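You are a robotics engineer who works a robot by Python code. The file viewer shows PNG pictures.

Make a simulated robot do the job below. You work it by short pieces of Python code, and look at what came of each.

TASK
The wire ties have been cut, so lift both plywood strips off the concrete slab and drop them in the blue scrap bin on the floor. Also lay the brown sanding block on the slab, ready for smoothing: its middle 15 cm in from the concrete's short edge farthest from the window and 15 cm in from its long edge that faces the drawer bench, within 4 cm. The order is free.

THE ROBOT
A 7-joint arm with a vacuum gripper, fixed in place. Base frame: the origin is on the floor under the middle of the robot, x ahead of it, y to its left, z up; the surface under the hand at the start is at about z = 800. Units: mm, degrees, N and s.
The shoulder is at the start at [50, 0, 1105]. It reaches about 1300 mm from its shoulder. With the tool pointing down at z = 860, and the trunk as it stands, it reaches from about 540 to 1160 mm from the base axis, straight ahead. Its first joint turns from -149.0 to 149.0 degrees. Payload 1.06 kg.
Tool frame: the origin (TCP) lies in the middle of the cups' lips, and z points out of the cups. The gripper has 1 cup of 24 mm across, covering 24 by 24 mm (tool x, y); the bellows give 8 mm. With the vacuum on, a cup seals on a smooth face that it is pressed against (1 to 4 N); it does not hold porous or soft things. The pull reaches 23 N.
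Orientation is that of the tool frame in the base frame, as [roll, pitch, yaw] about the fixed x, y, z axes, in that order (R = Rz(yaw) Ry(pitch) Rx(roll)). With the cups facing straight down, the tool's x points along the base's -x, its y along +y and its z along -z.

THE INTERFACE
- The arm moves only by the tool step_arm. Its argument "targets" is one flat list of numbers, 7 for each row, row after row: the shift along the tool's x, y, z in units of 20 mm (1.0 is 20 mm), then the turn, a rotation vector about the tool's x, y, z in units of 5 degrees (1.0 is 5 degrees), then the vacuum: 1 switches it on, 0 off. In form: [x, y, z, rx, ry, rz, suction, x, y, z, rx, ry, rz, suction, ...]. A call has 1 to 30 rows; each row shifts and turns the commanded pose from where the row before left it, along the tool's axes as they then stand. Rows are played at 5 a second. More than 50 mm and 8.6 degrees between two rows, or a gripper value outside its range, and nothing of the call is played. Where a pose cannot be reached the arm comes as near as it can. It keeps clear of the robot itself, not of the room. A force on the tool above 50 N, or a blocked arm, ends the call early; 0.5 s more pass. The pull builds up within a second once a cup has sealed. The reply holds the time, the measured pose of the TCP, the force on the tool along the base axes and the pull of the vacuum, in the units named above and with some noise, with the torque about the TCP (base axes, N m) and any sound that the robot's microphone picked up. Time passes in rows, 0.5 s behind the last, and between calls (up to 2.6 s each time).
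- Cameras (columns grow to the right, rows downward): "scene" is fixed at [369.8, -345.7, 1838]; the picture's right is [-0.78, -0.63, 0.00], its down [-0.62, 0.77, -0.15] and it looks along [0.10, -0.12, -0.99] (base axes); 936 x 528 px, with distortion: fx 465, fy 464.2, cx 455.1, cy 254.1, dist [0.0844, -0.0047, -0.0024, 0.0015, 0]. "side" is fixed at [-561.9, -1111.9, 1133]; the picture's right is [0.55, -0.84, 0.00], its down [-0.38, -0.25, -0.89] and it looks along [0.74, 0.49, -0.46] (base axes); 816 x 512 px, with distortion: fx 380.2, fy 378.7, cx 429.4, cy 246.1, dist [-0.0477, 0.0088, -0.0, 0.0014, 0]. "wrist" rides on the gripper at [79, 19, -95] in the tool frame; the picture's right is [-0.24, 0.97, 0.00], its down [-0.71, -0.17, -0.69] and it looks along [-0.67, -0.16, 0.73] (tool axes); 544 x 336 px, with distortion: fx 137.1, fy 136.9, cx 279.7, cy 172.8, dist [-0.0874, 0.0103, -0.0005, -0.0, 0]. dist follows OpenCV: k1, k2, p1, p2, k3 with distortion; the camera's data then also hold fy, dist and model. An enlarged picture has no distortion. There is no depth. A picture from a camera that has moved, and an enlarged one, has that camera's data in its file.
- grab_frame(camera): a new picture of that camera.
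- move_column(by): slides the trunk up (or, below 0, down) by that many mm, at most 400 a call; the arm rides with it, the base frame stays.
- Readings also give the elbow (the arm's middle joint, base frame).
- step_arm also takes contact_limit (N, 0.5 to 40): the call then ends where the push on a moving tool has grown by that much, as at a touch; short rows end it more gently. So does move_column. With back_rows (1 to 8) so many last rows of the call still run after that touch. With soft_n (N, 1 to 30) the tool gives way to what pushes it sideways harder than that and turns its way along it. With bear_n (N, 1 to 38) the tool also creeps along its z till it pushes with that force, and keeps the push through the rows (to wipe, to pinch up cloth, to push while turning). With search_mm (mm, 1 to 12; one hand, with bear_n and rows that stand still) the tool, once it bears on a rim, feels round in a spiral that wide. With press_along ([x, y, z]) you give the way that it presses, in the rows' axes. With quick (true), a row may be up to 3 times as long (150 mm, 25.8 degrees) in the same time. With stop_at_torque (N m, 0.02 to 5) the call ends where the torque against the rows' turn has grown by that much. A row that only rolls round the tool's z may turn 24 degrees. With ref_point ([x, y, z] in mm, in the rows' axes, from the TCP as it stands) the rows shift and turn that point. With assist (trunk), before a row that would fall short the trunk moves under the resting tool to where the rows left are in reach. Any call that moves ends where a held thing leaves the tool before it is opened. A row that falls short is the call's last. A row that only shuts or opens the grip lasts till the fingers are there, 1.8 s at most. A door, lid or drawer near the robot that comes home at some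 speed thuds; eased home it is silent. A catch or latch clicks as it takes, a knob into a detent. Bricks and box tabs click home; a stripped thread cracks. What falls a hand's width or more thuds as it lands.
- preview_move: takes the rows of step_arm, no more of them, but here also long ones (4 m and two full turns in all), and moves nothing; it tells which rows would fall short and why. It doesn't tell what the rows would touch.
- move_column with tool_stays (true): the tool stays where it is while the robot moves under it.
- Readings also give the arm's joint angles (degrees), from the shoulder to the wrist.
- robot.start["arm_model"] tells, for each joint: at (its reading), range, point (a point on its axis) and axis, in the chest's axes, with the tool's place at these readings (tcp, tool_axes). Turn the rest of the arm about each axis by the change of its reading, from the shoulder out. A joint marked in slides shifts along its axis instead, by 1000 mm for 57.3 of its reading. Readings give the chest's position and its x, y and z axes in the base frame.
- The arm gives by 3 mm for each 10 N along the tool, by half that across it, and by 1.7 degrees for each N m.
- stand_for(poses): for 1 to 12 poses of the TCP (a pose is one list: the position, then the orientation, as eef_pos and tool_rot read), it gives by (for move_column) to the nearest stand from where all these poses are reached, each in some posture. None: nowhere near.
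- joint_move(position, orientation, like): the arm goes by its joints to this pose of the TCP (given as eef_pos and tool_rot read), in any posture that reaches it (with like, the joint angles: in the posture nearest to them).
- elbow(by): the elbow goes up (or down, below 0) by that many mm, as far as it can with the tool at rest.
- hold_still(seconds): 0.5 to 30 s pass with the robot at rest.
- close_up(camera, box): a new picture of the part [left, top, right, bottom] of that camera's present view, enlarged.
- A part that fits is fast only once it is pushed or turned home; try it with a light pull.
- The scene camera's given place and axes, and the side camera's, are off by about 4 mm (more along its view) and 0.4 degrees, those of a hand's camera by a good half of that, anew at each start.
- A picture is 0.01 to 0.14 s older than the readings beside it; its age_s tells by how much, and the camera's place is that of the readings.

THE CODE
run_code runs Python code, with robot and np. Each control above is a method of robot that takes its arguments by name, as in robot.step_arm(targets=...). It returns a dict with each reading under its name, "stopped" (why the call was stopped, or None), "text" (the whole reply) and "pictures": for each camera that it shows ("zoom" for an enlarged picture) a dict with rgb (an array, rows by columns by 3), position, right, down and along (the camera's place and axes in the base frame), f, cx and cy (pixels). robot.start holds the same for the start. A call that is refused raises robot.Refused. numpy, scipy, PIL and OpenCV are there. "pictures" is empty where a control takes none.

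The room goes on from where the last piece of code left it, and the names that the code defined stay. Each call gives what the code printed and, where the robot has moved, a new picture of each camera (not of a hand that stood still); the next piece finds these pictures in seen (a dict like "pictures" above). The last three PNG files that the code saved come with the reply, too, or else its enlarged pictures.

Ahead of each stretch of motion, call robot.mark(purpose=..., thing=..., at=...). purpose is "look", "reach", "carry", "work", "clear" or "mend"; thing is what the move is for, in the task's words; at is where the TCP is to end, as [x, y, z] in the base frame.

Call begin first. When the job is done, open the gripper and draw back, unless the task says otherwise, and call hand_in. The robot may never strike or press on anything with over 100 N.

Request:
begin()

```text
The code runs in /workdir/runs/start0.
t: 0.0
eef_pos: [446.0, -448.9, 1095.5]
tool_rot: [180.0, -0.1, -179.9]
force: [0.6, -0.7, -0.9]
wrist_torque: [0.03, 0.0, -0.01]
pull: 0.1
joint angles: [48.7, 107.0, 4.2, 4.2, 0.0, -107.0, -48.7]
elbow: [381.5, -380.5, 1256.4]
trunk travel left (down, up): [-600.0, 110.0]
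chest position: [-0.8, 0.5, 1103.7]
chest axes: [[1.0, 0.0, 0.0], [0.0, 1.0, 0.0], [0.0, 0.0, 1.0]]
at 0 s; pictures: scene, wrist, side
```

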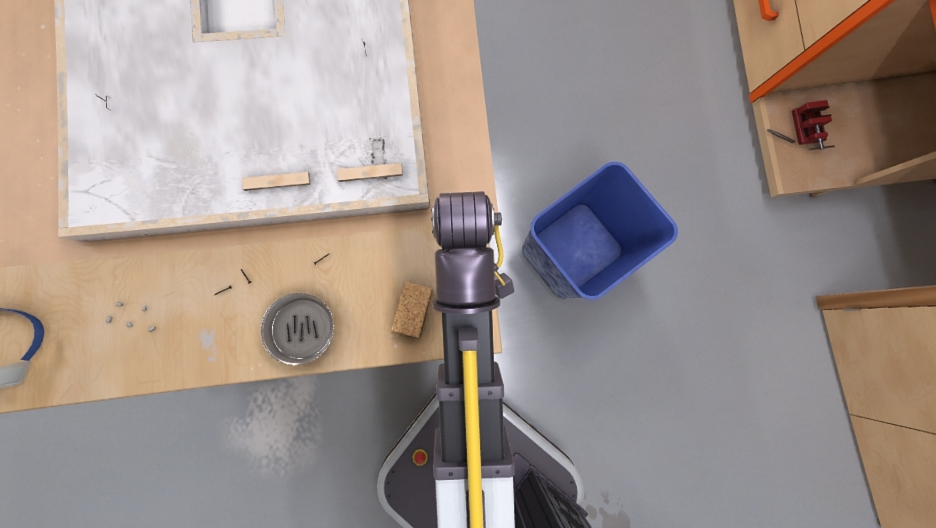

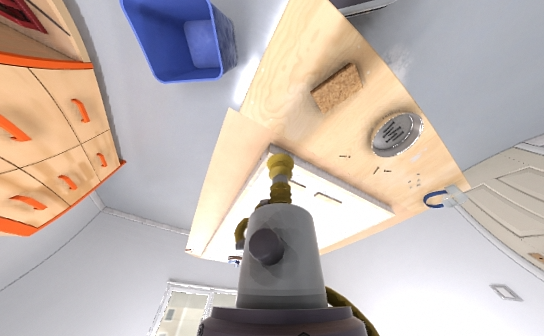

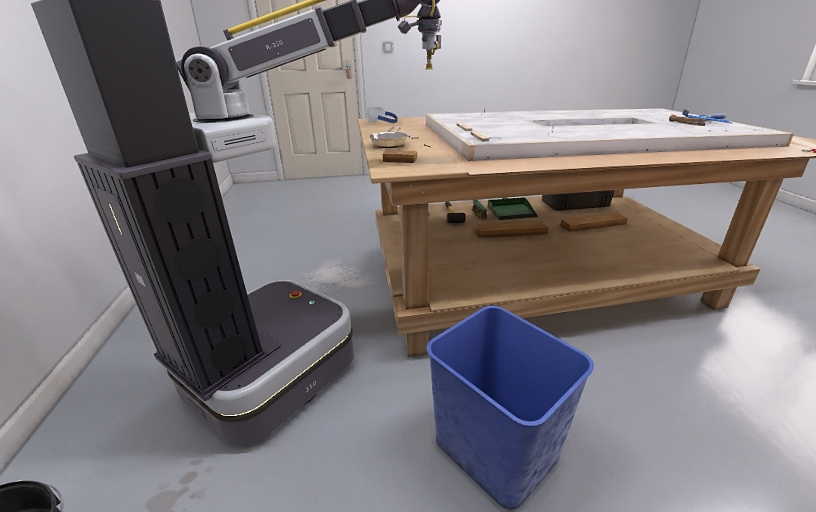

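```python
import json, cv2
from PIL import Image
print(robot.start.keys())
print(robot.start['text'])
print(robot.start['arm_model'])
for k,v in robot.start['pictures'].items():
    print(k,{a:b for a,b in v.items() if a!='rgb'})
z1=robot.close_up(camera='scene',box=[220,110,450,240])
z2=robot.close_up(camera='scene',box=[340,250,500,370])
z3=robot.close_up(camera='side',box=[350,90,590,200])
for z in (z1,z2,z3):
    print({a:b for a,b in z['pictures']['zoom'].items() if a!='rgb'}, z['pictures']['zoom']['rgb'].shape)
```

```text
dict_keys(['stopped', 'text', 't', 'eef_pos', 'tool_rot', 'force', 'wrist_torque', 'pull', 'joint angles', 'elbow', 'trunk travel left (down, up)', 'chest position', 'chest axes', 'pictures', 'arm_model'])
t: 0.0
eef_pos: [446.0, -448.9, 1095.5]
tool_rot: [180.0, -0.1, -179.9]
force: [0.6, -0.7, -0.9]
wrist_torque: [0.03, 0.0, -0.01]
pull: 0.1
joint angles: [48.7, 107.0, 4.2, 4.2, 0.0, -107.0, -48.7]
elbow: [381.5, -380.5, 1256.4]
trunk travel left (down, up): [-600.0, 110.0]
chest position: [-0.8, 0.5, 1103.7]
chest axes: [[1.0, 0.0, 0.0], [0.0, 1.0, 0.0], [0.0, 0.0, 1.0]]
{'at': [48.67, 106.96, 4.18, 4.18, 0.0, -106.96, -48.67], 'range': [[-147.0, 147.0], [38.0, 138.0], [0.0, 18.0], [0.0, 18.0], [-164.0, 164.0], [-115.0, 115.0], [-172.0, 172.0]], 'point': [[50.0, 0.0, -129.9], [50.0, 0.0, 0.1], [323.5, -311.0, 126.4], [382.3, -377.8, 153.5], [382.3, -377.8, 153.5], [445.5, -449.6, 182.7], [445.5, -449.6, 117.7]], 'axis': [[0.0, 0.0, -1.0], [-0.7509, -0.6604, 0.0], [0.6317, -0.7182, 0.2917], [0.6317, -0.7182, 0.2917], [0.6317, -0.7182, 0.2917], [-0.7509, -0.6604, 0.0], [0.0, 0.0, -1.0]], 'slides': [False, False, True, True, False, False, False], 'tcp': [445.5, -449.6, -10.3], 'tool_axes': [[-1.0, 0.0, 0.0], [0.0, 1.0, 0.0], [0.0, 0.0, -1.0]]}
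scene {'position': array([ 369.8, -345.7, 1838. ]), 'right': array([-0.7779, -0.6284,  0.    ]), 'down': array([-0.6211,  0.7688, -0.152 ]), 'along': array([ 0.0955, -0.1182, -0.9884]), 'f': 465.0, 'cx': 455.1, 'cy': 254.1, 'fy': 464.2, 'dist': array([ 0.0844, -0.0047, -0.0024,  0.0015,  0.    ]), 'model': 'radial', 'age_s': 0.08}
wrist {'position': array([ 366.9, -429.9, 1189. ]), 'right': array([ 2.356e-01,  9.718e-01, -5.000e-04]), 'down': array([ 0.7076, -0.1713,  0.6856]), 'along': array([ 0.6662, -0.1619, -0.7281]), 'f': 137.1, 'cx': 279.7, 'cy': 172.8, 'fy': 136.9, 'dist': array([-0.0874,  0.0103, -0.0005, -0.    ,  0.    ]), 'model': 'radial', 'age_s': 0.015}
side {'position': array([ -561.9, -1111.9,  1133. ]), 'right': array([ 0.5479, -0.8365,  0.    ]), 'down': array([-0.3833, -0.251 , -0.8889]), 'along': array([ 0.7436,  0.4871, -0.4582]), 'f': 380.2, 'cx': 429.4, 'cy': 246.1, 'fy': 378.7, 'dist': array([-0.0477,  0.0088, -0.    ,  0.0014,  0.    ]), 'model': 'radial', 'age_s': 0.043}
{'position': array([ 369.8, -345.7, 1838. ]), 'right': array([-0.7779, -0.6284,  0.    ]), 'down': array([-0.6211,  0.7688, -0.152 ]), 'along': array([ 0.0955, -0.1182, -0.9884]), 'f': 1890.0, 'cx': 947.4, 'cy': 580.8, 'age_s': 0.08} (526, 936, 3)
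{'position': array([ 369.8, -345.7, 1838. ]), 'right': array([-0.7779, -0.6284,  0.    ]), 'down': array([-0.6211,  0.7688, -0.152 ]), 'along': array([ 0.0955, -0.1182, -0.9884]), 'f': 2041.1, 'cx': 621.0, 'cy': 17.9, 'age_s': 0.08} (526, 936, 3)
{'position': array([ -561.9, -1111.9,  1133. ]), 'right': array([ 0.5479, -0.8365,  0.    ]), 'down': array([-0.3833, -0.251 , -0.8889]), 'along': array([ 0.7436,  0.4871, -0.4582]), 'f': 1275.5, 'cx': 269.6, 'cy': 599.4, 'age_s': 0.043} (510, 816, 3)
at 0 s; pictures: 002_zoom.png, 003_zoom.png, 004_zoom.png
```

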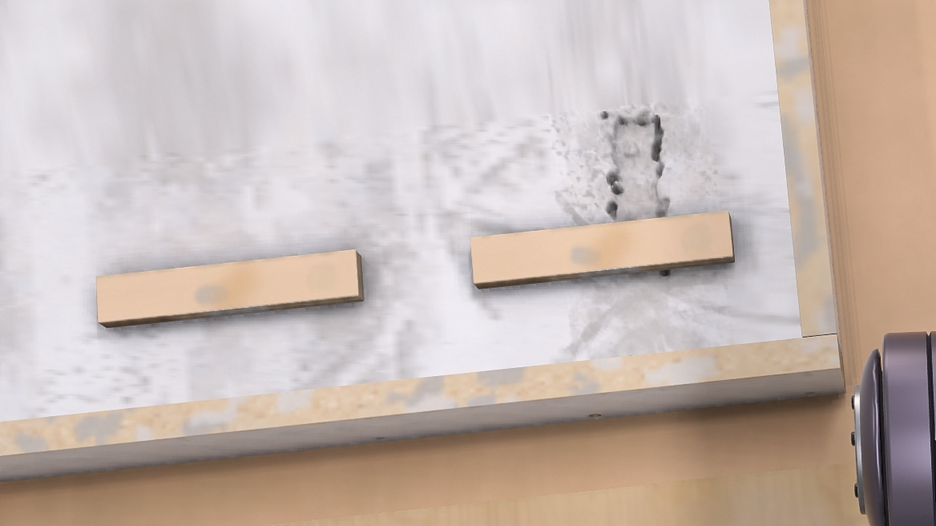

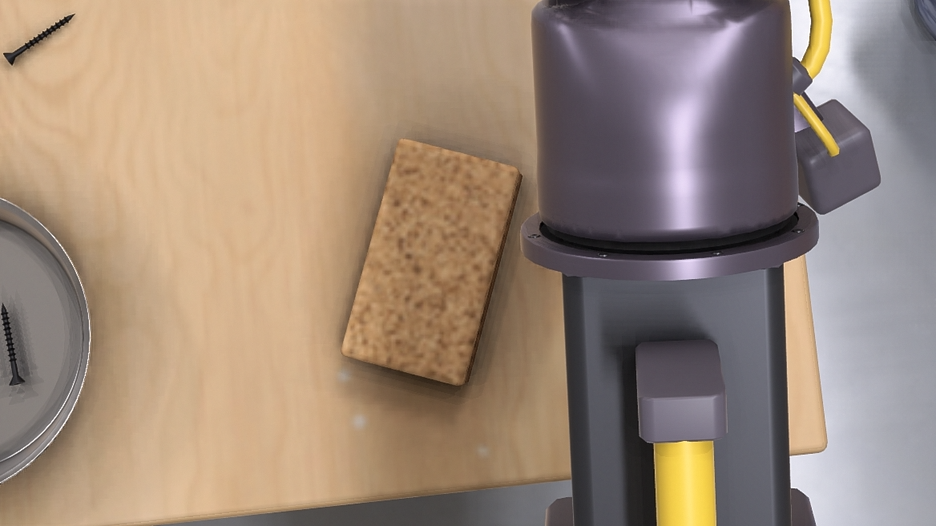

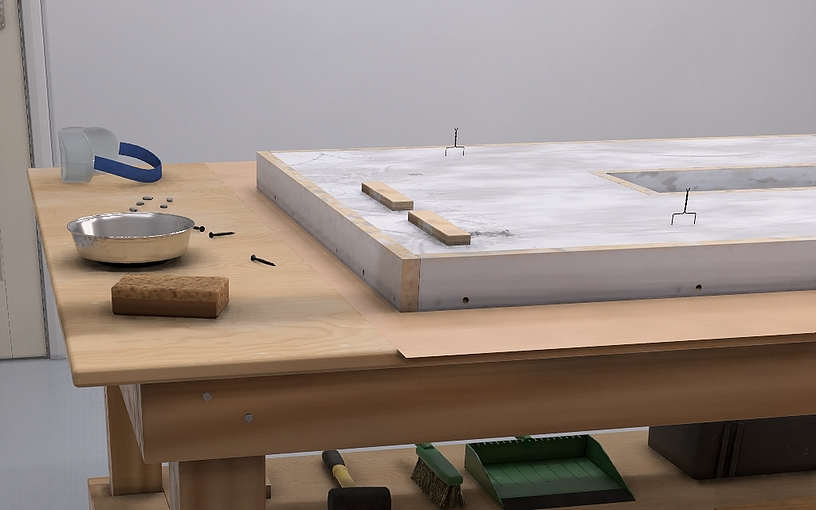

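```python
Z={}
def zoom(name,cam,box):
    z=robot.close_up(camera=cam,box=box)['pictures']['zoom']; Z[name]=z; return z
Z['s_strips']=z1['pictures']['zoom'];Z['s_block']=z2['pictures']['zoom'];Z['d_all']=z3['pictures']['zoom']
def ray(p,u,v):
    if 'dist' in p and p['dist'] is not None:
        K=np.array([[p['f'],0,p['cx']],[0,p.get('fy',p['f']),p['cy']],[0,0,1]])
        x,y=cv2.undistortPointsIter(np.array([[[u,v]]],float),K,np.array(p['dist'],float),None,None,(3,100,1e-9))[0,0]
    else:
        x,y=(u-p['cx'])/p['f'],(v-p['cy'])/p.get('fy',p['f'])
    d=np.array(p['along'])+x*np.array(p['right'])+y*np.array(p['down'])
    return np.array(p['position'],float),d/np.linalg.norm(d)
def onz(p,u,v,z):
    o,d=ray(p,u,v); return o+d*(z-o[2])/d[2]
def tri(*obs):
    A=np.zeros((3,3));b=np.zeros(3);rs=[]
    for p,u,v in obs:
        o,d=ray(p,u,v);M=np.eye(3)-np.outer(d,d);A+=M;b+=M@o;rs.append((o,M))
    X=np.linalg.solve(A,b)
    return X,[float(np.linalg.norm(M@(X-o))) for o,M in rs]
def proj(p,X):
    X=np.array(X,float)-p['position']
    c=np.array([X@p['right'],X@p['down'],X@p['along']])
    K=np.array([[p['f'],0,p['cx']],[0,p.get('fy',p['f']),p['cy']],[0,0,1]])
    return cv2.projectPoints(c[None],np.zeros(3),np.zeros(3),K,np.array(p.get('dist',np.zeros(5)),float))[0][0,0]
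np.set_printoptions(precision=1,suppress=True)
zoom('d_strips','side',[440,110,520,160])
zoom('d_block','side',[365,125,445,175])
zoom('d_far','side',[600,30,816,190])
```

```text
at 0 s; pictures: 005_zoom.png, 006_zoom.png, 007_zoom.png
```

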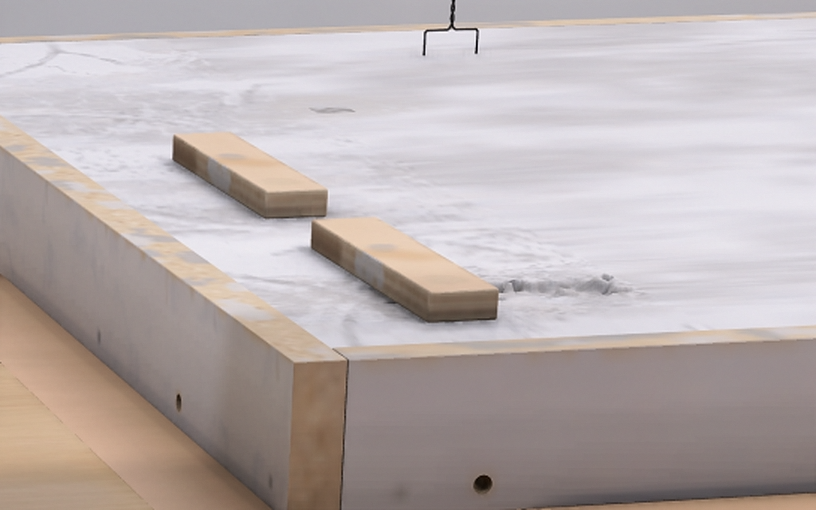

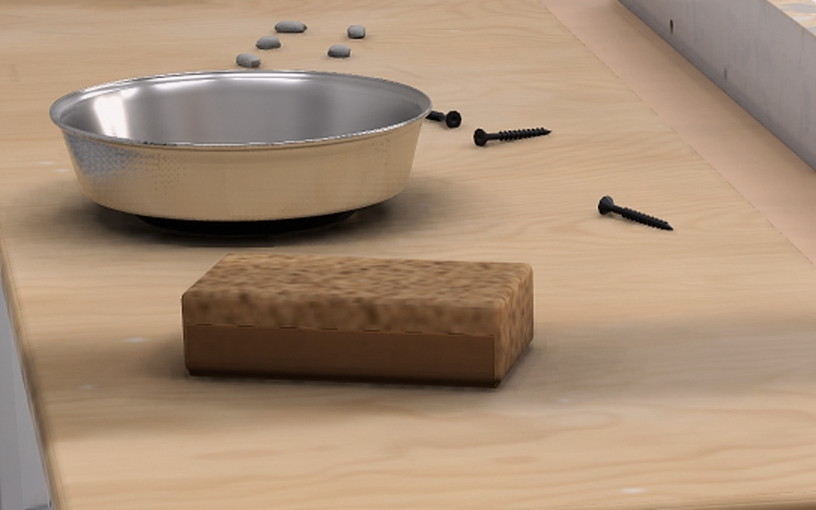

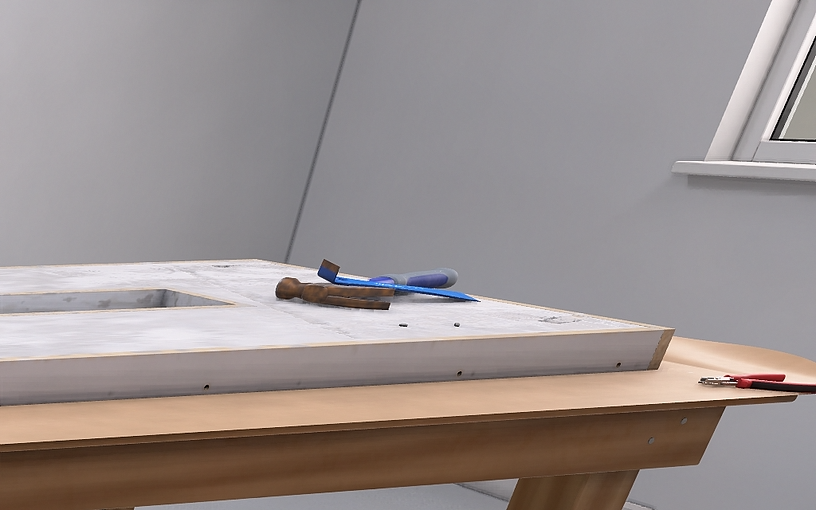

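```python
S=Z['s_strips'];D=Z['d_strips']
# strip A (near the right corner): top corners
A_s=[(471,238),(730,211),(733,258),(474,285)]
A_d=[(376,217),(498,289),(429,292),(311,221)]
B_s=[(96,277),(357,250),(360,296),(99,323)]
B_d=[(232,132),(327,190),(266,192),(173,135)]
for nm,ss,dd in (('A',A_s,A_d),('B',B_s,B_d)):
    for a,b in zip(ss,dd):
        print(nm,*tri((S,*a),(D,*b)))
print('form corner',*tri((S,837,334),(D,347,360)))
print('form corner in',*tri((S,802,338),(D,333,348)))
print('form corner out',*tri((S,839,368),(D,294,362)))
SB=Z['s_block'];DB=Z['d_block']
for a,b in zip([(399,139),(521,171),(464,385),(342,353)],[(531,264),(497,303),(183,293),(227,254)]):
    print('block',*tri((SB,*a),(DB,*b)))
zoom('s_bin','scene',[510,150,700,310])
zoom('d_bin','side',[400,290,620,512])
zoom('s_slab','scene',[40,0,460,250])
```

```text
A [ 781.1 -447.7  862.3] [1.3692329235110612, 1.3692329235111305]
A [ 681.9 -546.   863. ] [0.6724137333338962, 0.6724137333338208]
A [ 664.2 -527.4  862.7] [1.2844425718852943, 1.2844425718852968]
A [ 763.  -429.2  861.8] [1.5732380441249485, 1.5732380441246478]
B [ 924.1 -305.8  861.6] [2.2999128117292913, 2.299912811729106]
B [ 824.5 -404.2  861.8] [1.3482527296282425, 1.3482527296281328]
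B [ 806.4 -386.3  861.9] [1.6727347775937598, 1.6727347775937293]
B [ 905.4 -287.8  861.4] [2.0071615716995113, 2.0071615716993514]
form corner [ 596.2 -531.6  852.4] [0.8939956011949548, 0.8939956011950829]
form corner in [ 609.9 -518.6  852.2] [1.5062491223680619, 1.5062491223679306]
form corner out [ 583.6 -518.   852.3] [1.1799806208760502, 1.179980620876206]
block [ 516.5 -351.8  826. ] [2.268020331763038, 2.2680203317633167]
block [ 459.3 -377.8  827.7] [2.524481083326011, 2.5244810833260725]
block [ 415.2 -280.   827.2] [3.0460267780859054, 3.046026778085827]
block [ 471.2 -254.   826. ] [2.6384084798513068, 2.6384084798513476]
at 0 s; pictures: 008_zoom.png, 009_zoom.png, 010_zoom.png
```

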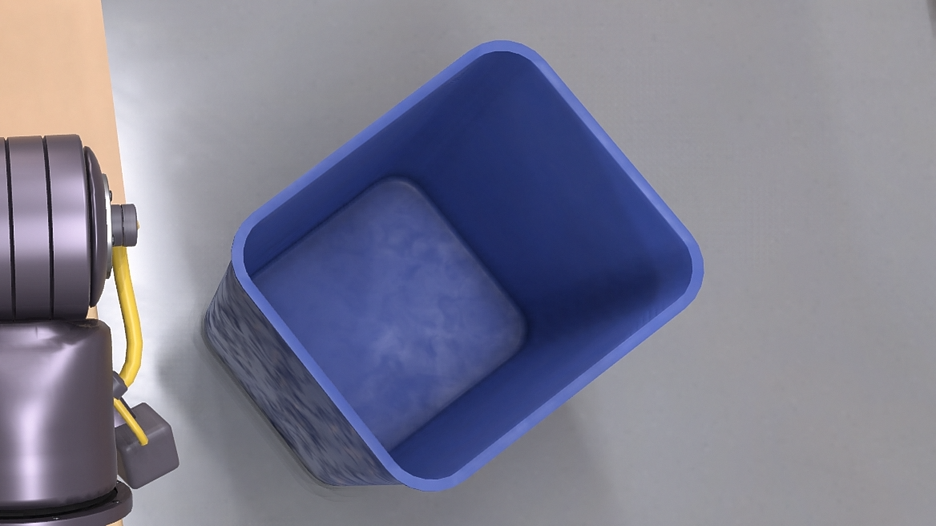

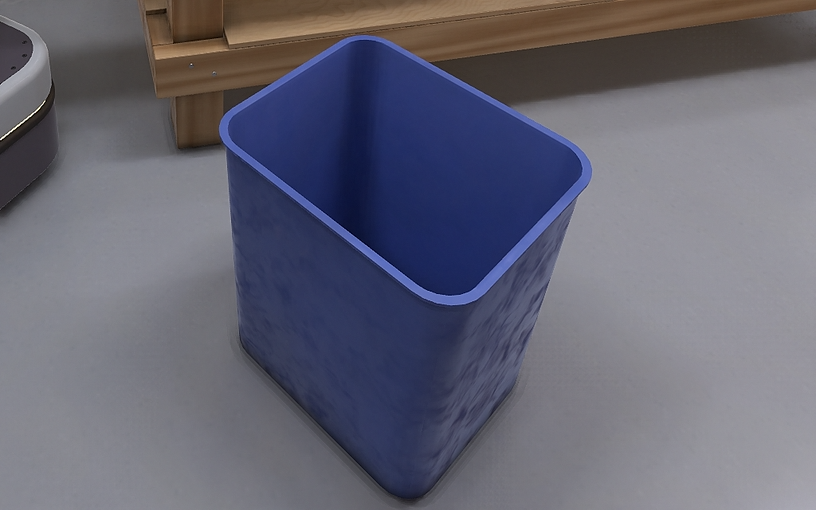

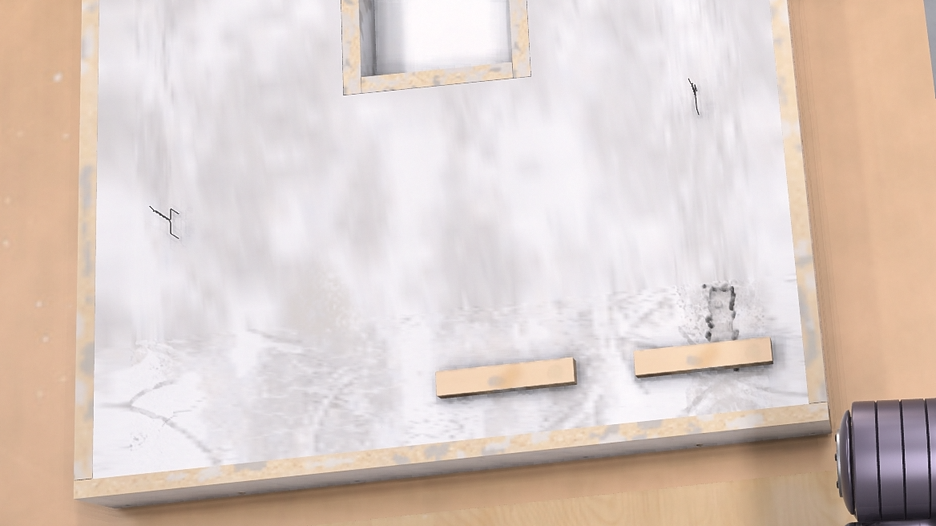

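```python
P=Z['s_slab']
zs=852.3
c0=onz(P,809,404,zs); c1=onz(P,93,478,zs); c2=onz(P,771,0,zs); c3=onz(P,98,0,zs)
print(c0,c1,c2,c3, onz(S,802,338,zs))
e_s=(c1-c0)/np.linalg.norm(c1-c0); e_l=(c2-c0)/np.linalg.norm(c2-c0)
print(np.round(e_s*1000),np.round(e_l*1000),e_s@e_l,np.linalg.norm(c1-c0))
T=c0+150*e_s+150*e_l
print('target',T, proj(P,T))
print('wire', onz(P,698,114,zs))
sb=Z['s_bin'];db=Z['d_bin']
for a,b in zip([(501,42),(703,268),(436,490),(232,255)],[(591,172),(447,305),(219,128),(362,35)]):
    print('bin',*tri((sb,*a),(db,*b)))
for h in (380,400,420):
    print(h,[onz(sb,*a,h) for a in [(501,52),(692,268),(436,479),(244,255)]],[onz(db,*a,h) for a in [(583,172),(447,295),(228,128),(362,41)]])
sc=robot.start['pictures']['scene']
print('table edge',[onz(sc,*a,797) for a in [(474,0),(495,200),(501,352),(0,412)]])
print('drawer bench',[onz(sc,*a,850) for a in [(750,98),(890,0),(816,297),(936,288)]])
print('bowl',onz(sc,297,328,830))
zoom('s_right','scene',[600,0,936,240])
zoom('w','wrist',[0,0,272,336])
```

```text
[ 608.8 -517.3  852.3] [1120.3   -5.3  852.3] [ 929.9 -840.5  852.3] [1498.9 -380.9  852.3] [ 609.  -517.2  852.3]
[707. 707.   0.] [ 705. -710.    0.] -0.003914709976092928 723.6908969547451
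target [ 820.5 -517.6  852.3] [652.  279.7]
wire [ 904.4 -688.9  852.3]
bin [  300.5 -1071.2   387.2] [0.8820852077525465, 0.8820852077523449]
bin [  18.7 -996.5  407.9] [4.586882108755325, 4.586882108755438]
bin [  94.8 -671.6  412.9] [0.9973310701331316, 0.9973310701331679]
bin [ 377.4 -732.2  404. ] [1.7036430358720267, 1.7036430358719925]
380 [array([  294.4, -1067.3,   380. ]), array([   22.1, -1006.9,   380. ]), array([  94. , -686.6,  380. ]), array([ 367.6, -744.4,  380. ])] [array([  302.8, -1062. ,   380. ]), array([  48.9, -984.3,  380. ]), array([ 131.8, -661.9,  380. ]), array([ 396.1, -727.3,  380. ])]
400 [array([  295.5, -1057.4,   400. ]), array([  26.9, -997.9,  400. ]), array([  97.8, -682. ,  400. ]), array([ 367.7, -738.9,  400. ])] [array([  279.8, -1063.3,   400. ]), array([  32.6, -987.7,  400. ]), array([ 113.4, -673.9,  400. ]), array([ 370.6, -737.5,  400. ])]
420 [array([  296.5, -1047.5,   420. ]), array([  31.7, -988.8,  420. ]), array([ 101.6, -677.3,  420. ]), array([ 367.7, -733.4,  420. ])] [array([  256.9, -1064.6,   420. ]), array([  16.4, -991.1,  420. ]), array([  95. , -685.8,  420. ]), array([ 345.2, -747.7,  420. ])]
table edge [array([ 823.9, -979.3,  797. ]), array([ 478.2, -625.9,  797. ]), array([ 256. , -364.4,  797. ]), array([981. , 359.8, 797. ])]
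drawer bench [array([  183. , -1131.6,   850. ]), array([   85.7, -1478.7,   850. ]), array([-158.7, -853.1,  850. ]), array([ -316.7, -1005.6,   850. ])]
bowl [ 628.1 -131.7  830. ]
at 0 s; pictures: 011_zoom.png, 012_zoom.png
```

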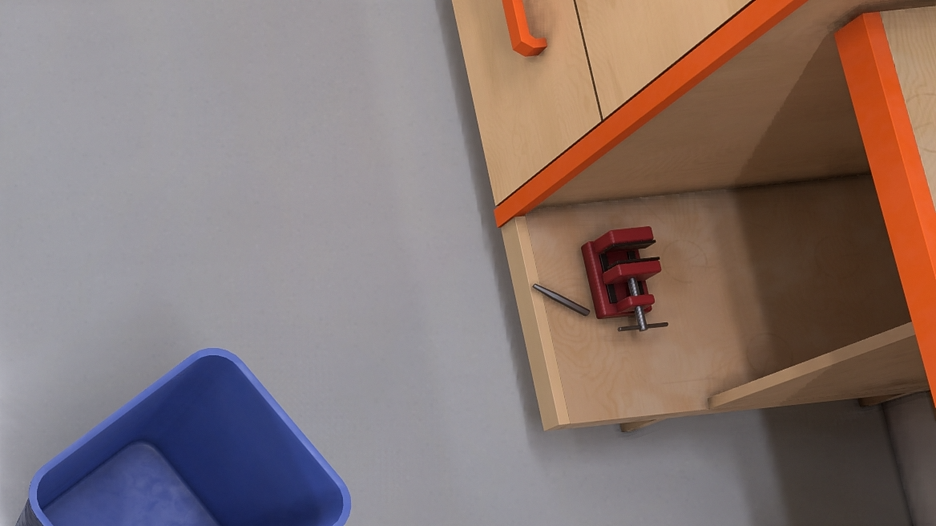

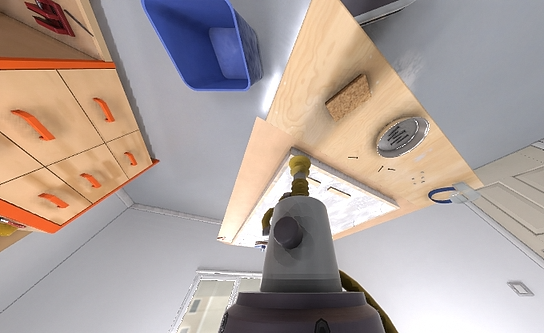

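```python
tcp0=np.array(robot.start['eef_pos'])
z=zoom('d_cup','side',[400,30,464,80]); print('side',proj(z,tcp0), z['f'])
w=robot.start['pictures']['wrist']; print(proj(w,tcp0))
z=zoom('w_cup','wrist',[235,135,325,195]); print('wrist',proj(z,tcp0), z['f'])
print([proj(z,tcp0+12*np.array([np.cos(a),np.sin(a),0])) for a in np.radians([-13.5,76.5,166.5,256.5])])
z=zoom('s_A','scene',[330,145,410,195])
```

```text
side [375.7 382.8] 3717.8
[279.9 167.4]
wrist [271.4 180.6] 748.2
[array([271.5, 232. ]), array([343.9, 180.5]), array([271.3, 122. ]), array([198.9, 180.7])]
at 0 s; pictures: 013_zoom.png, 014_zoom.png, 015_zoom.png
```

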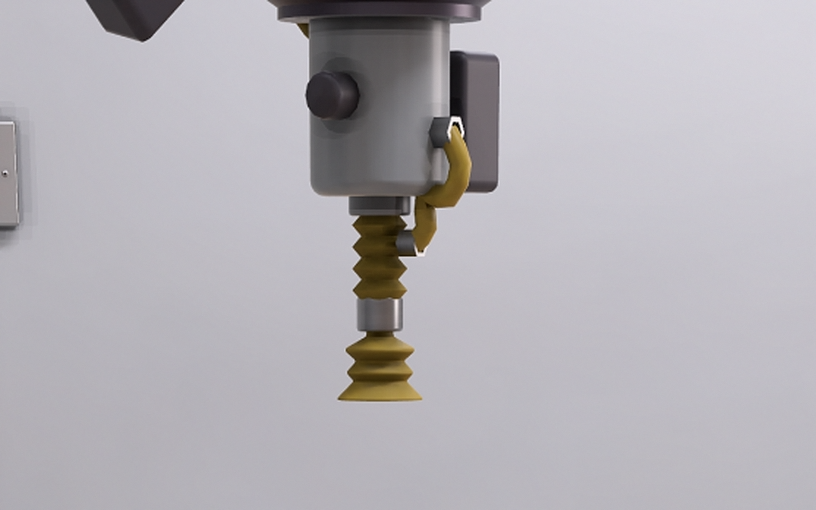

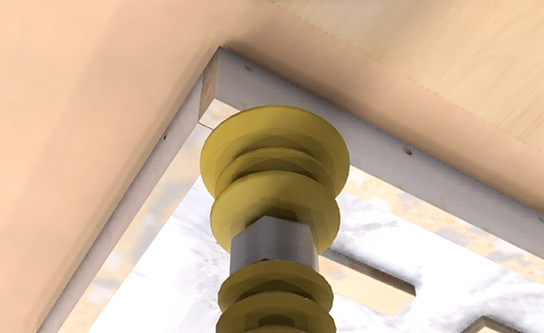

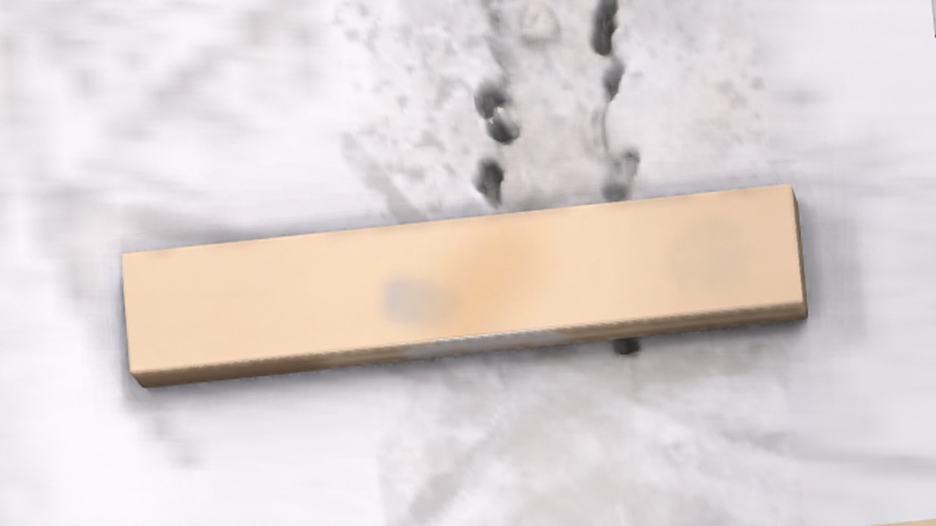

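```python
from scipy.spatial.transform import Rotation as Rot, Slerp
from scipy.interpolate import splprep, splev
def Rm(rpy): return Rot.from_euler('xyz',rpy,degrees=True)
def down(psi): return Rm([180,0,180+psi])
cur={'p':np.array(robot.start['eef_pos']),'R':Rm(robot.start['tool_rot'])}
def bez(pts,n=400):
    pts=np.array(pts,float);t=np.linspace(0,1,n)[:,None,None]
    Q=np.repeat(pts[None],n,0)
    while Q.shape[1]>1: Q=Q[:,:-1]*(1-t)+Q[:,1:]*t
    return Q[:,0]
def plan(curve,R0,R1,vac,vmax=42,acc=12,v0=0,v1=0,rot_span=(0,1)):
    curve=np.array(curve);s=np.r_[0,np.cumsum(np.linalg.norm(np.diff(curve,axis=0),axis=1))];L=s[-1]
    ss=np.linspace(0,L,2000);sm=(ss[1:]+ss[:-1])/2
    v=np.minimum(vmax,np.minimum(np.sqrt(v0**2+2*acc*sm),np.sqrt(v1**2+2*acc*(L-sm))))
    tt=np.r_[0,np.cumsum(np.diff(ss)/v)];n=int(np.ceil(tt[-1]))
    sk=np.interp(np.linspace(0,tt[-1],n+1),tt,ss)
    ps=np.stack([np.interp(sk,s,curve[:,i]) for i in range(3)],1)
    u=np.clip((np.arange(n+1)/n-rot_span[0])/(rot_span[1]-rot_span[0]),0,1);u=u*u*(3-2*u)
    Rs=Slerp([0,1],Rot.concatenate([R0,R1]))(u)
    rows=[]
    for i in range(n):
        d=Rs[i].inv().apply(ps[i+1]-ps[i]);r=(Rs[i].inv()*Rs[i+1]).as_rotvec(degrees=True)
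        rows.append([*(d/20),*(r/5),vac])
    return np.array(rows),ps
def show(r):
    print(r['text']); 
def sync(r):
    cur['p']=np.array(r['eef_pos']);cur['R']=Rm(r['tool_rot']);cur['r']=r
def go(curve,R1,vac,step={},**kw):
    rows,ps=plan(curve,cur['R'],R1,vac,**kw)
    print('rows',len(rows),'max step',np.linalg.norm(rows[:,:3],axis=1).max()*20,np.linalg.norm(rows[:,3:6],axis=1).max()*5)
    assert len(rows)<=30
    r=robot.step_arm(targets=[float(x) for x in rows.ravel()],**step);show(r);sync(r)
    if not r['stopped']: cur['R']=R1
    return r
def prev(poses):
    p,R=cur['p'],cur['R'];rows=[]
    for q,R1 in poses:
        q=np.array(q,float)
        rows+= [*(R.inv().apply(q-p)/20),*((R.inv()*R1).as_rotvec(degrees=True)/5),0];p,R=q,R1
    print(robot.preview_move(targets=[float(x) for x in rows])['text'])
prev([([465.5,-316,825],down(38.5)),([465.5,-316,930],down(38.5)),([820,-518,930],down(58.5)),([820,-518,880],down(58.5)),([722,-488,860],down(58.5)),([722,-488,940],down(58.5)),([198,-868,900],down(30))])
prev([([400,-600,950],down(30)),([198,-868,900],down(30)),([198,-868,450],down(30))])
prev([([400,-600,950],down(30)),([198,-868,900],down(30)),([198,-868,350],down(30))])
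```

```text
every row is in reach
every row is in reach
every row is in reach
at 0 s; pictures: scene, wrist, side
```

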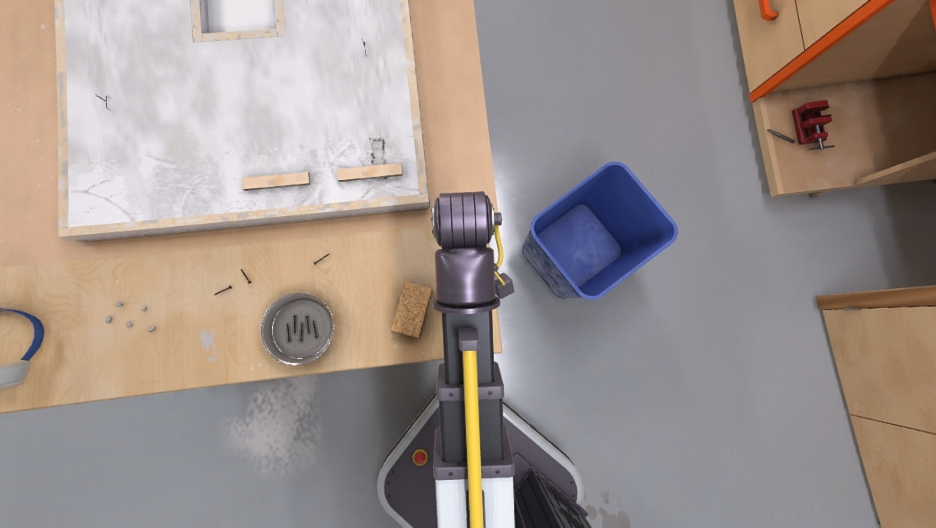

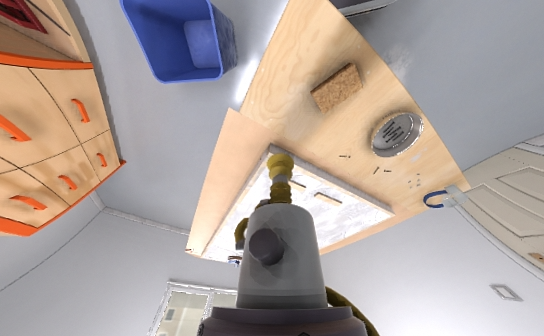

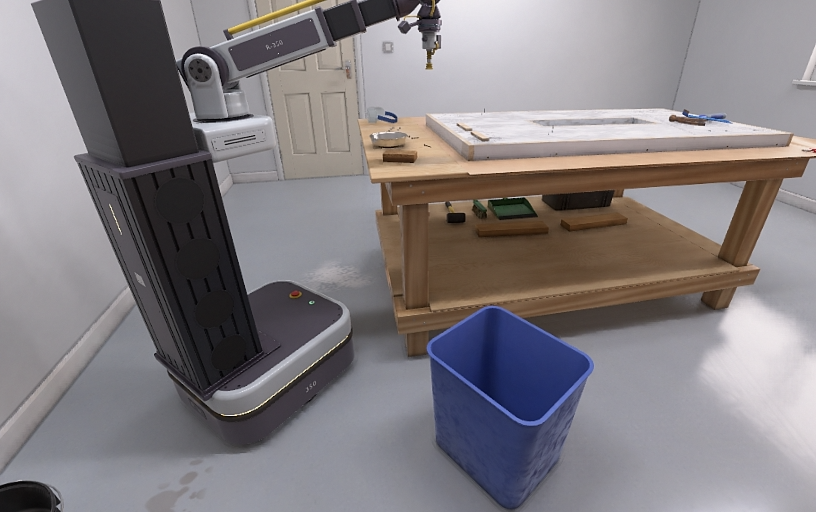

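```python
robot.mark(purpose='reach',thing='brown sanding block',at=[465.5,-316,829])
g=np.array([465.5,-316,856])
r=go(bez([cur['p'],[458,-365,1030],g+[0,0,90],g]),down(38.5),0)
zw=zoom('w_blk','wrist',[190,90,370,200])
zd=zoom('d_blk2','side',[365,125,445,175])
print(proj(zd,cur['p']))
```

```text
rows 11 max step 38.85731098345751 5.221955431122182
t: 2.6
eef_pos: [466.7, -314.9, 854.5]
tool_rot: [179.9, 0.0, -141.7]
force: [-0.2, -0.1, -0.2]
wrist_torque: [-0.03, 0.0, -0.03]
pull: 0.1
joint angles: [37.1, 83.8, 1.3, 1.3, 0.1, -83.9, -75.6]
elbow: [388.5, -252.9, 1057.6]
joints allow a turn about the tool's z of: [240.0, -90.0]
trunk travel left (down, up): [-600.0, 110.0]
chest position: [-0.8, 0.5, 1103.7]
chest axes: [[1.0, 0.0, 0.0], [0.0, 1.0, 0.0], [0.0, 0.0, 1.0]]
[348.  194.7]
at 3 s; pictures: scene, wrist, side, 021_zoom.png, 022_zoom.png
```

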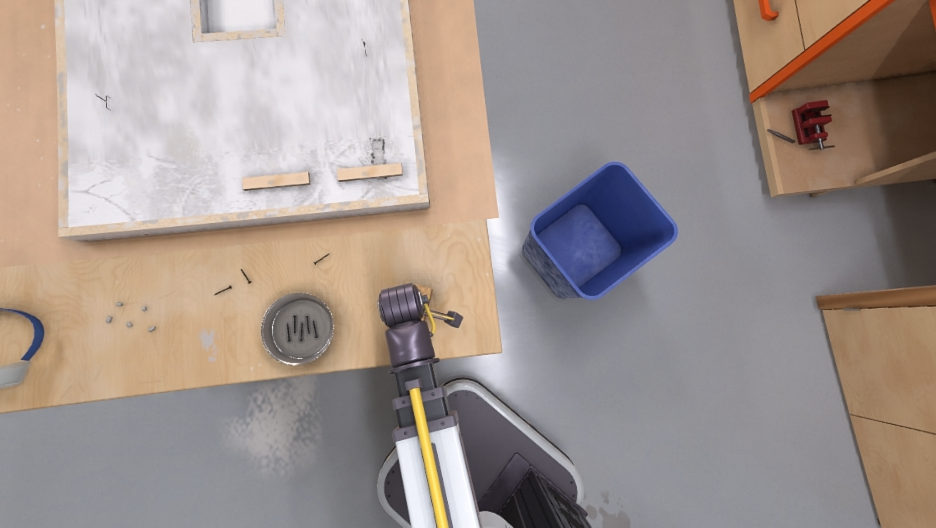

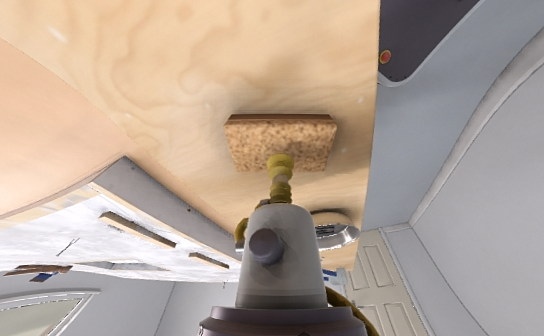

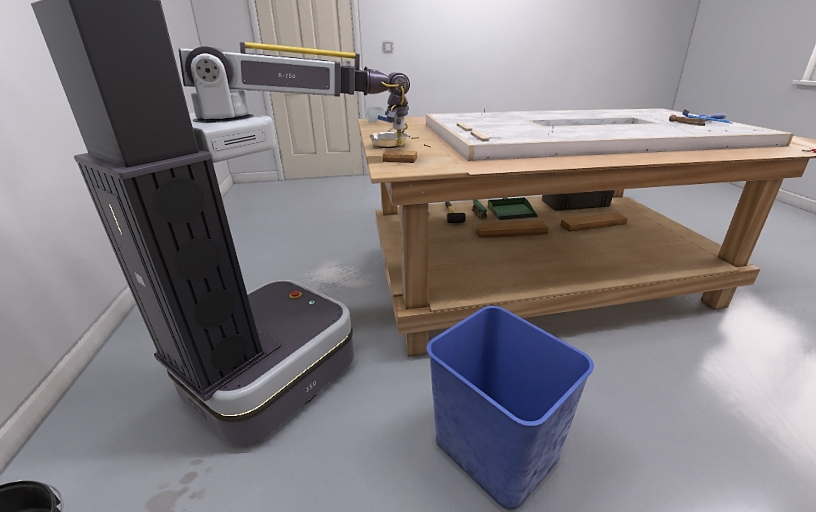

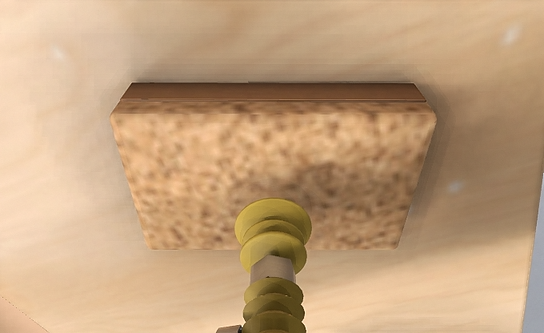

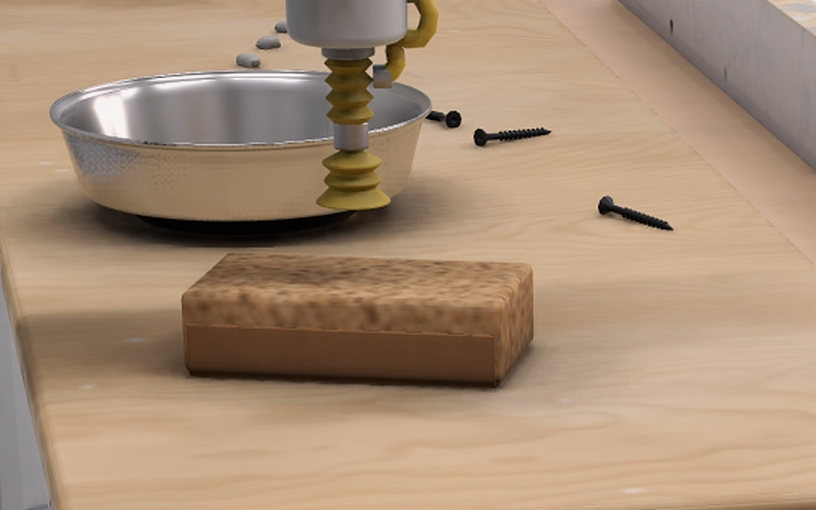

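```python
print([onz(zw,*a,829.5) for a in [(110,114),(437,114),(398,249),(149,249)]], np.mean([onz(zw,*a,829.5) for a in [(110,114),(437,114),(398,249),(149,249)]],0))
def line_rows(target,vac,step=5):
    d=np.array(target,float)-cur['p'];n=int(np.ceil(np.linalg.norm(d)/step))
    return [[*(cur['R'].inv().apply(d/n)/20),0,0,0,vac] for i in range(n)]
def play(rows,**kw):
    r=robot.step_arm(targets=[float(x) for x in np.ravel(rows)],**kw);show(r);print('stopped:',r['stopped']);R=cur['R'];sync(r);cur['R']=R;return r
r=play(line_rows([466.7,-314.9,821],1,4.5),contact_limit=3)
if r['pull']<15:
    r=robot.hold_still(seconds=0.6);show(r)
```

```text
[array([ 461.1, -373.7,  829.5]), array([ 417.5, -279.3,  829.5]), array([ 470.3, -254. ,  829.5]), array([ 514.3, -349.4,  829.5])] [ 465.8 -314.1  829.5]
t: 4.7
eef_pos: [464.7, -317.1, 830.2]
tool_rot: [179.9, 0.0, -141.7]
force: [-0.1, -0.4, 0.0]
wrist_torque: [-0.02, -0.01, -0.03]
pull: 22.5
joint angles: [37.4, 81.1, 1.4, 1.4, 0.1, -81.1, -75.8]
elbow: [386.1, -256.3, 1039.6]
joints allow a turn about the tool's z of: [240.0, -90.0]
trunk travel left (down, up): [-600.0, 110.0]
chest position: [-0.8, 0.5, 1103.7]
chest axes: [[1.0, 0.0, 0.0], [0.0, 1.0, 0.0], [0.0, 0.0, 1.0]]
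stopped in row 8: the force on the tool changed by as much as was asked; the commanded pose now lies on the row's line, as far along as the tool got
stopped: stopped in row 8: the force on the tool changed by as much as was asked; the commanded pose now lies on the row's line, as far along as the tool got
at 5 s; pictures: scene, wrist, side
```

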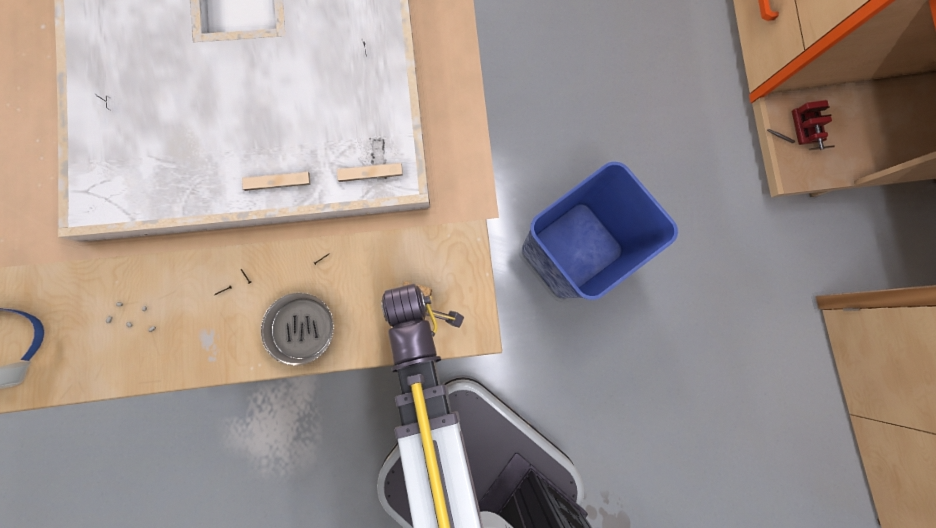

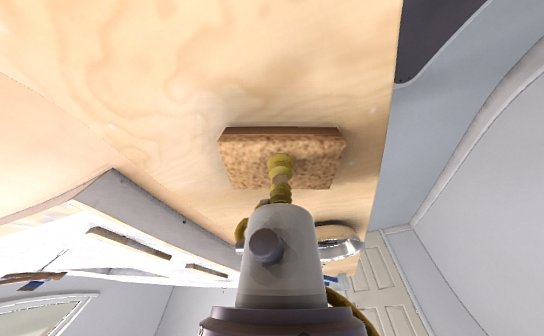

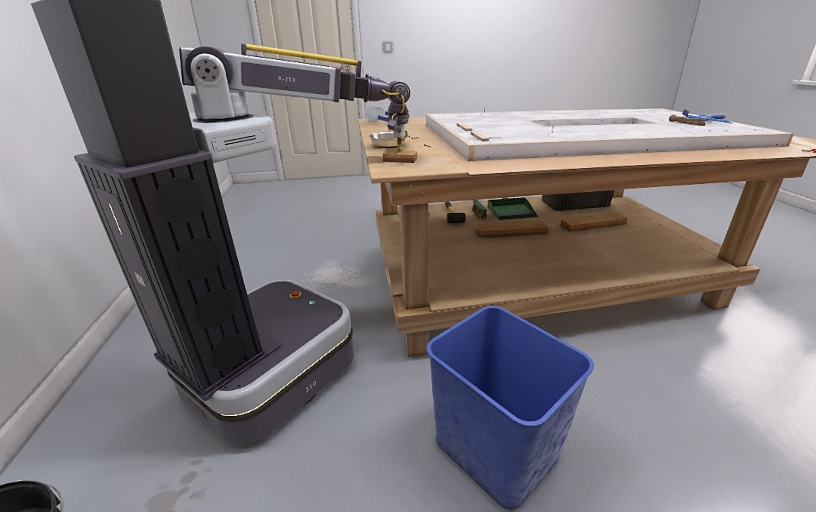

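```python
g=np.array([820,-519,901.])
p=cur['p']
cv=bez([p,p+[0,0,130],[560,-371,1000],g+[0,0,110],g])
for q in cv[::30]: print(q, round((q-c0)@e_l), round(q[2]-30))
robot.mark(purpose='carry',thing='brown sanding block',at=[820,-519,886])
r=go(cv,down(58.5),1,vmax=36,acc=9,rot_span=(0.15,0.9))
zw=zoom('w_blk3','wrist',[130,20,430,220])
zd=zoom('d_blk3','side',[450,105,530,155])
print(proj(zd,cur['p']))
```

```text
[ 464.7 -317.1  830.2] -244 800
[ 468.  -319.   866.3] -240 836
[ 478.3 -324.8  896.9] -229 867
[ 495.7 -334.7  922.4] -209 892
[ 519.9 -348.4  943.1] -182 913
[ 550.4 -365.7  959.2] -149 929
[ 586.1 -386.   970.8] -109 941
[ 625.7 -408.5  978. ] -65 948
[ 667.3 -432.1  980.5] -19 951
[ 708.9 -455.8  978.2] 27 948
[ 748.  -478.1  970.5] 70 941
[ 781.7 -497.2  957.1] 108 927
[ 806.6 -511.4  937.4] 135 907
[ 819.2 -518.6  910.6] 149 881
rows 19 max step 34.78072702642385 2.092450578585582
t: 8.9
eef_pos: [820.5, -520.0, 898.0]
tool_rot: [-179.9, -0.1, -121.7]
force: [1.0, -0.1, -0.4]
wrist_torque: [0.02, 0.0, -0.01]
pull: 22.7
joint angles: [33.9, 89.2, 12.9, 12.9, -0.1, -89.0, -92.3]
elbow: [733.0, -464.8, 1095.0]
joints allow a turn about the tool's z of: [260.0, -80.0]
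trunk travel left (down, up): [-600.0, 110.0]
chest position: [-0.8, 0.4, 1103.7]
chest axes: [[1.0, 0.0, 0.0], [0.0, 1.0, 0.0001], [0.0, -0.0001, 1.0]]
[497.6 175.1]
at 9 s; pictures: scene, wrist, side, 027_zoom.png, 028_zoom.png
```

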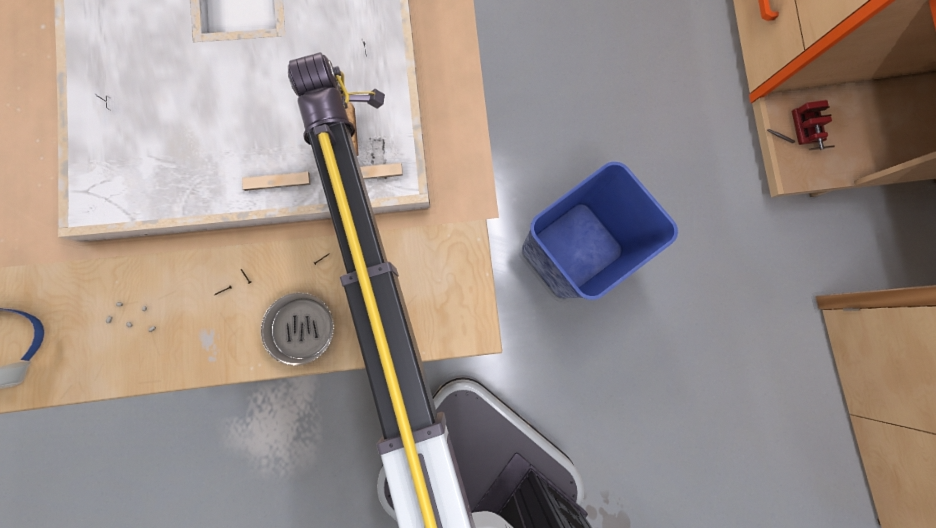

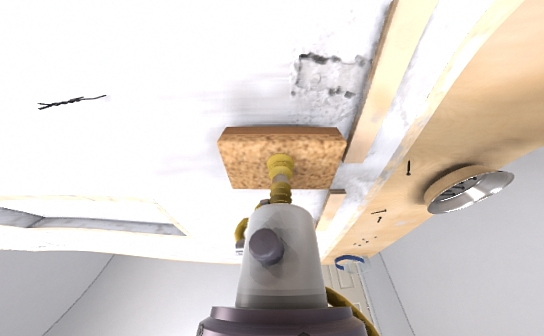

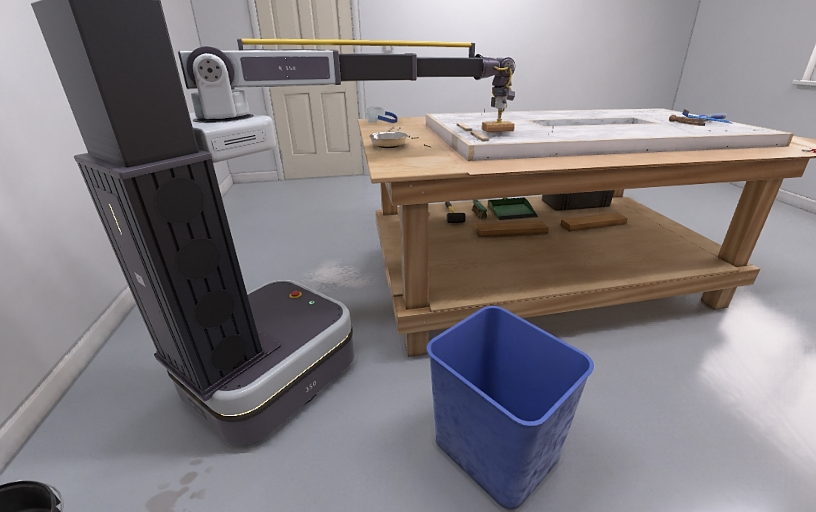

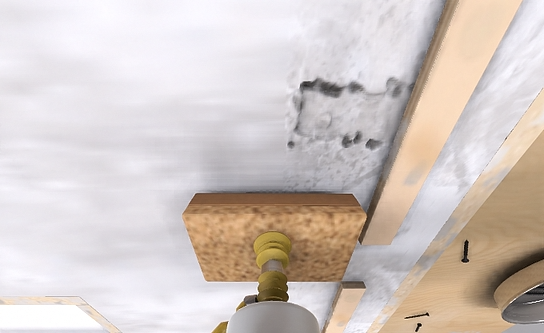

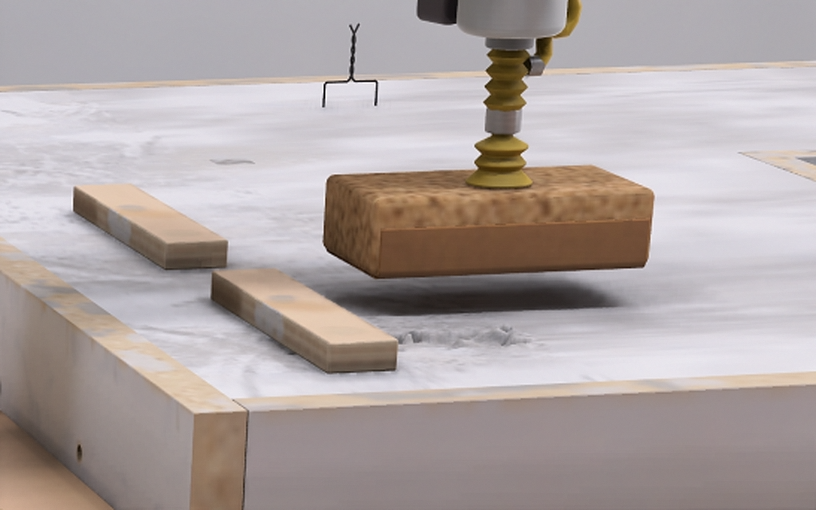

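```python
r=play(line_rows([820.5,-520,876],1,3.7),contact_limit=3)
zd=zoom('d_blk4','side',[450,105,530,155])
zw=zoom('w_blk4','wrist',[250,0,450,220])
```

```text
t: 10.6
eef_pos: [821.1, -519.2, 883.9]
tool_rot: [-179.9, -0.1, -121.7]
force: [-0.8, 0.6, 0.4]
wrist_torque: [0.01, 0.02, 0.0]
pull: 22.7
joint angles: [34.0, 88.3, 12.9, 12.9, -0.1, -88.2, -92.3]
elbow: [737.5, -463.3, 1081.3]
joints allow a turn about the tool's z of: [260.0, -80.0]
trunk travel left (down, up): [-600.0, 110.0]
chest position: [-0.8, 0.5, 1103.7]
chest axes: [[1.0, 0.0, 0.0], [0.0, 1.0, 0.0], [0.0, 0.0, 1.0]]
stopped in row 6: the force on the tool changed by as much as was asked; the commanded pose now lies on the row's line, as far along as the tool got
stopped: stopped in row 6: the force on the tool changed by as much as was asked; the commanded pose now lies on the row's line, as far along as the tool got
at 11 s; pictures: scene, wrist, side, 031_zoom.png, 032_zoom.png
```

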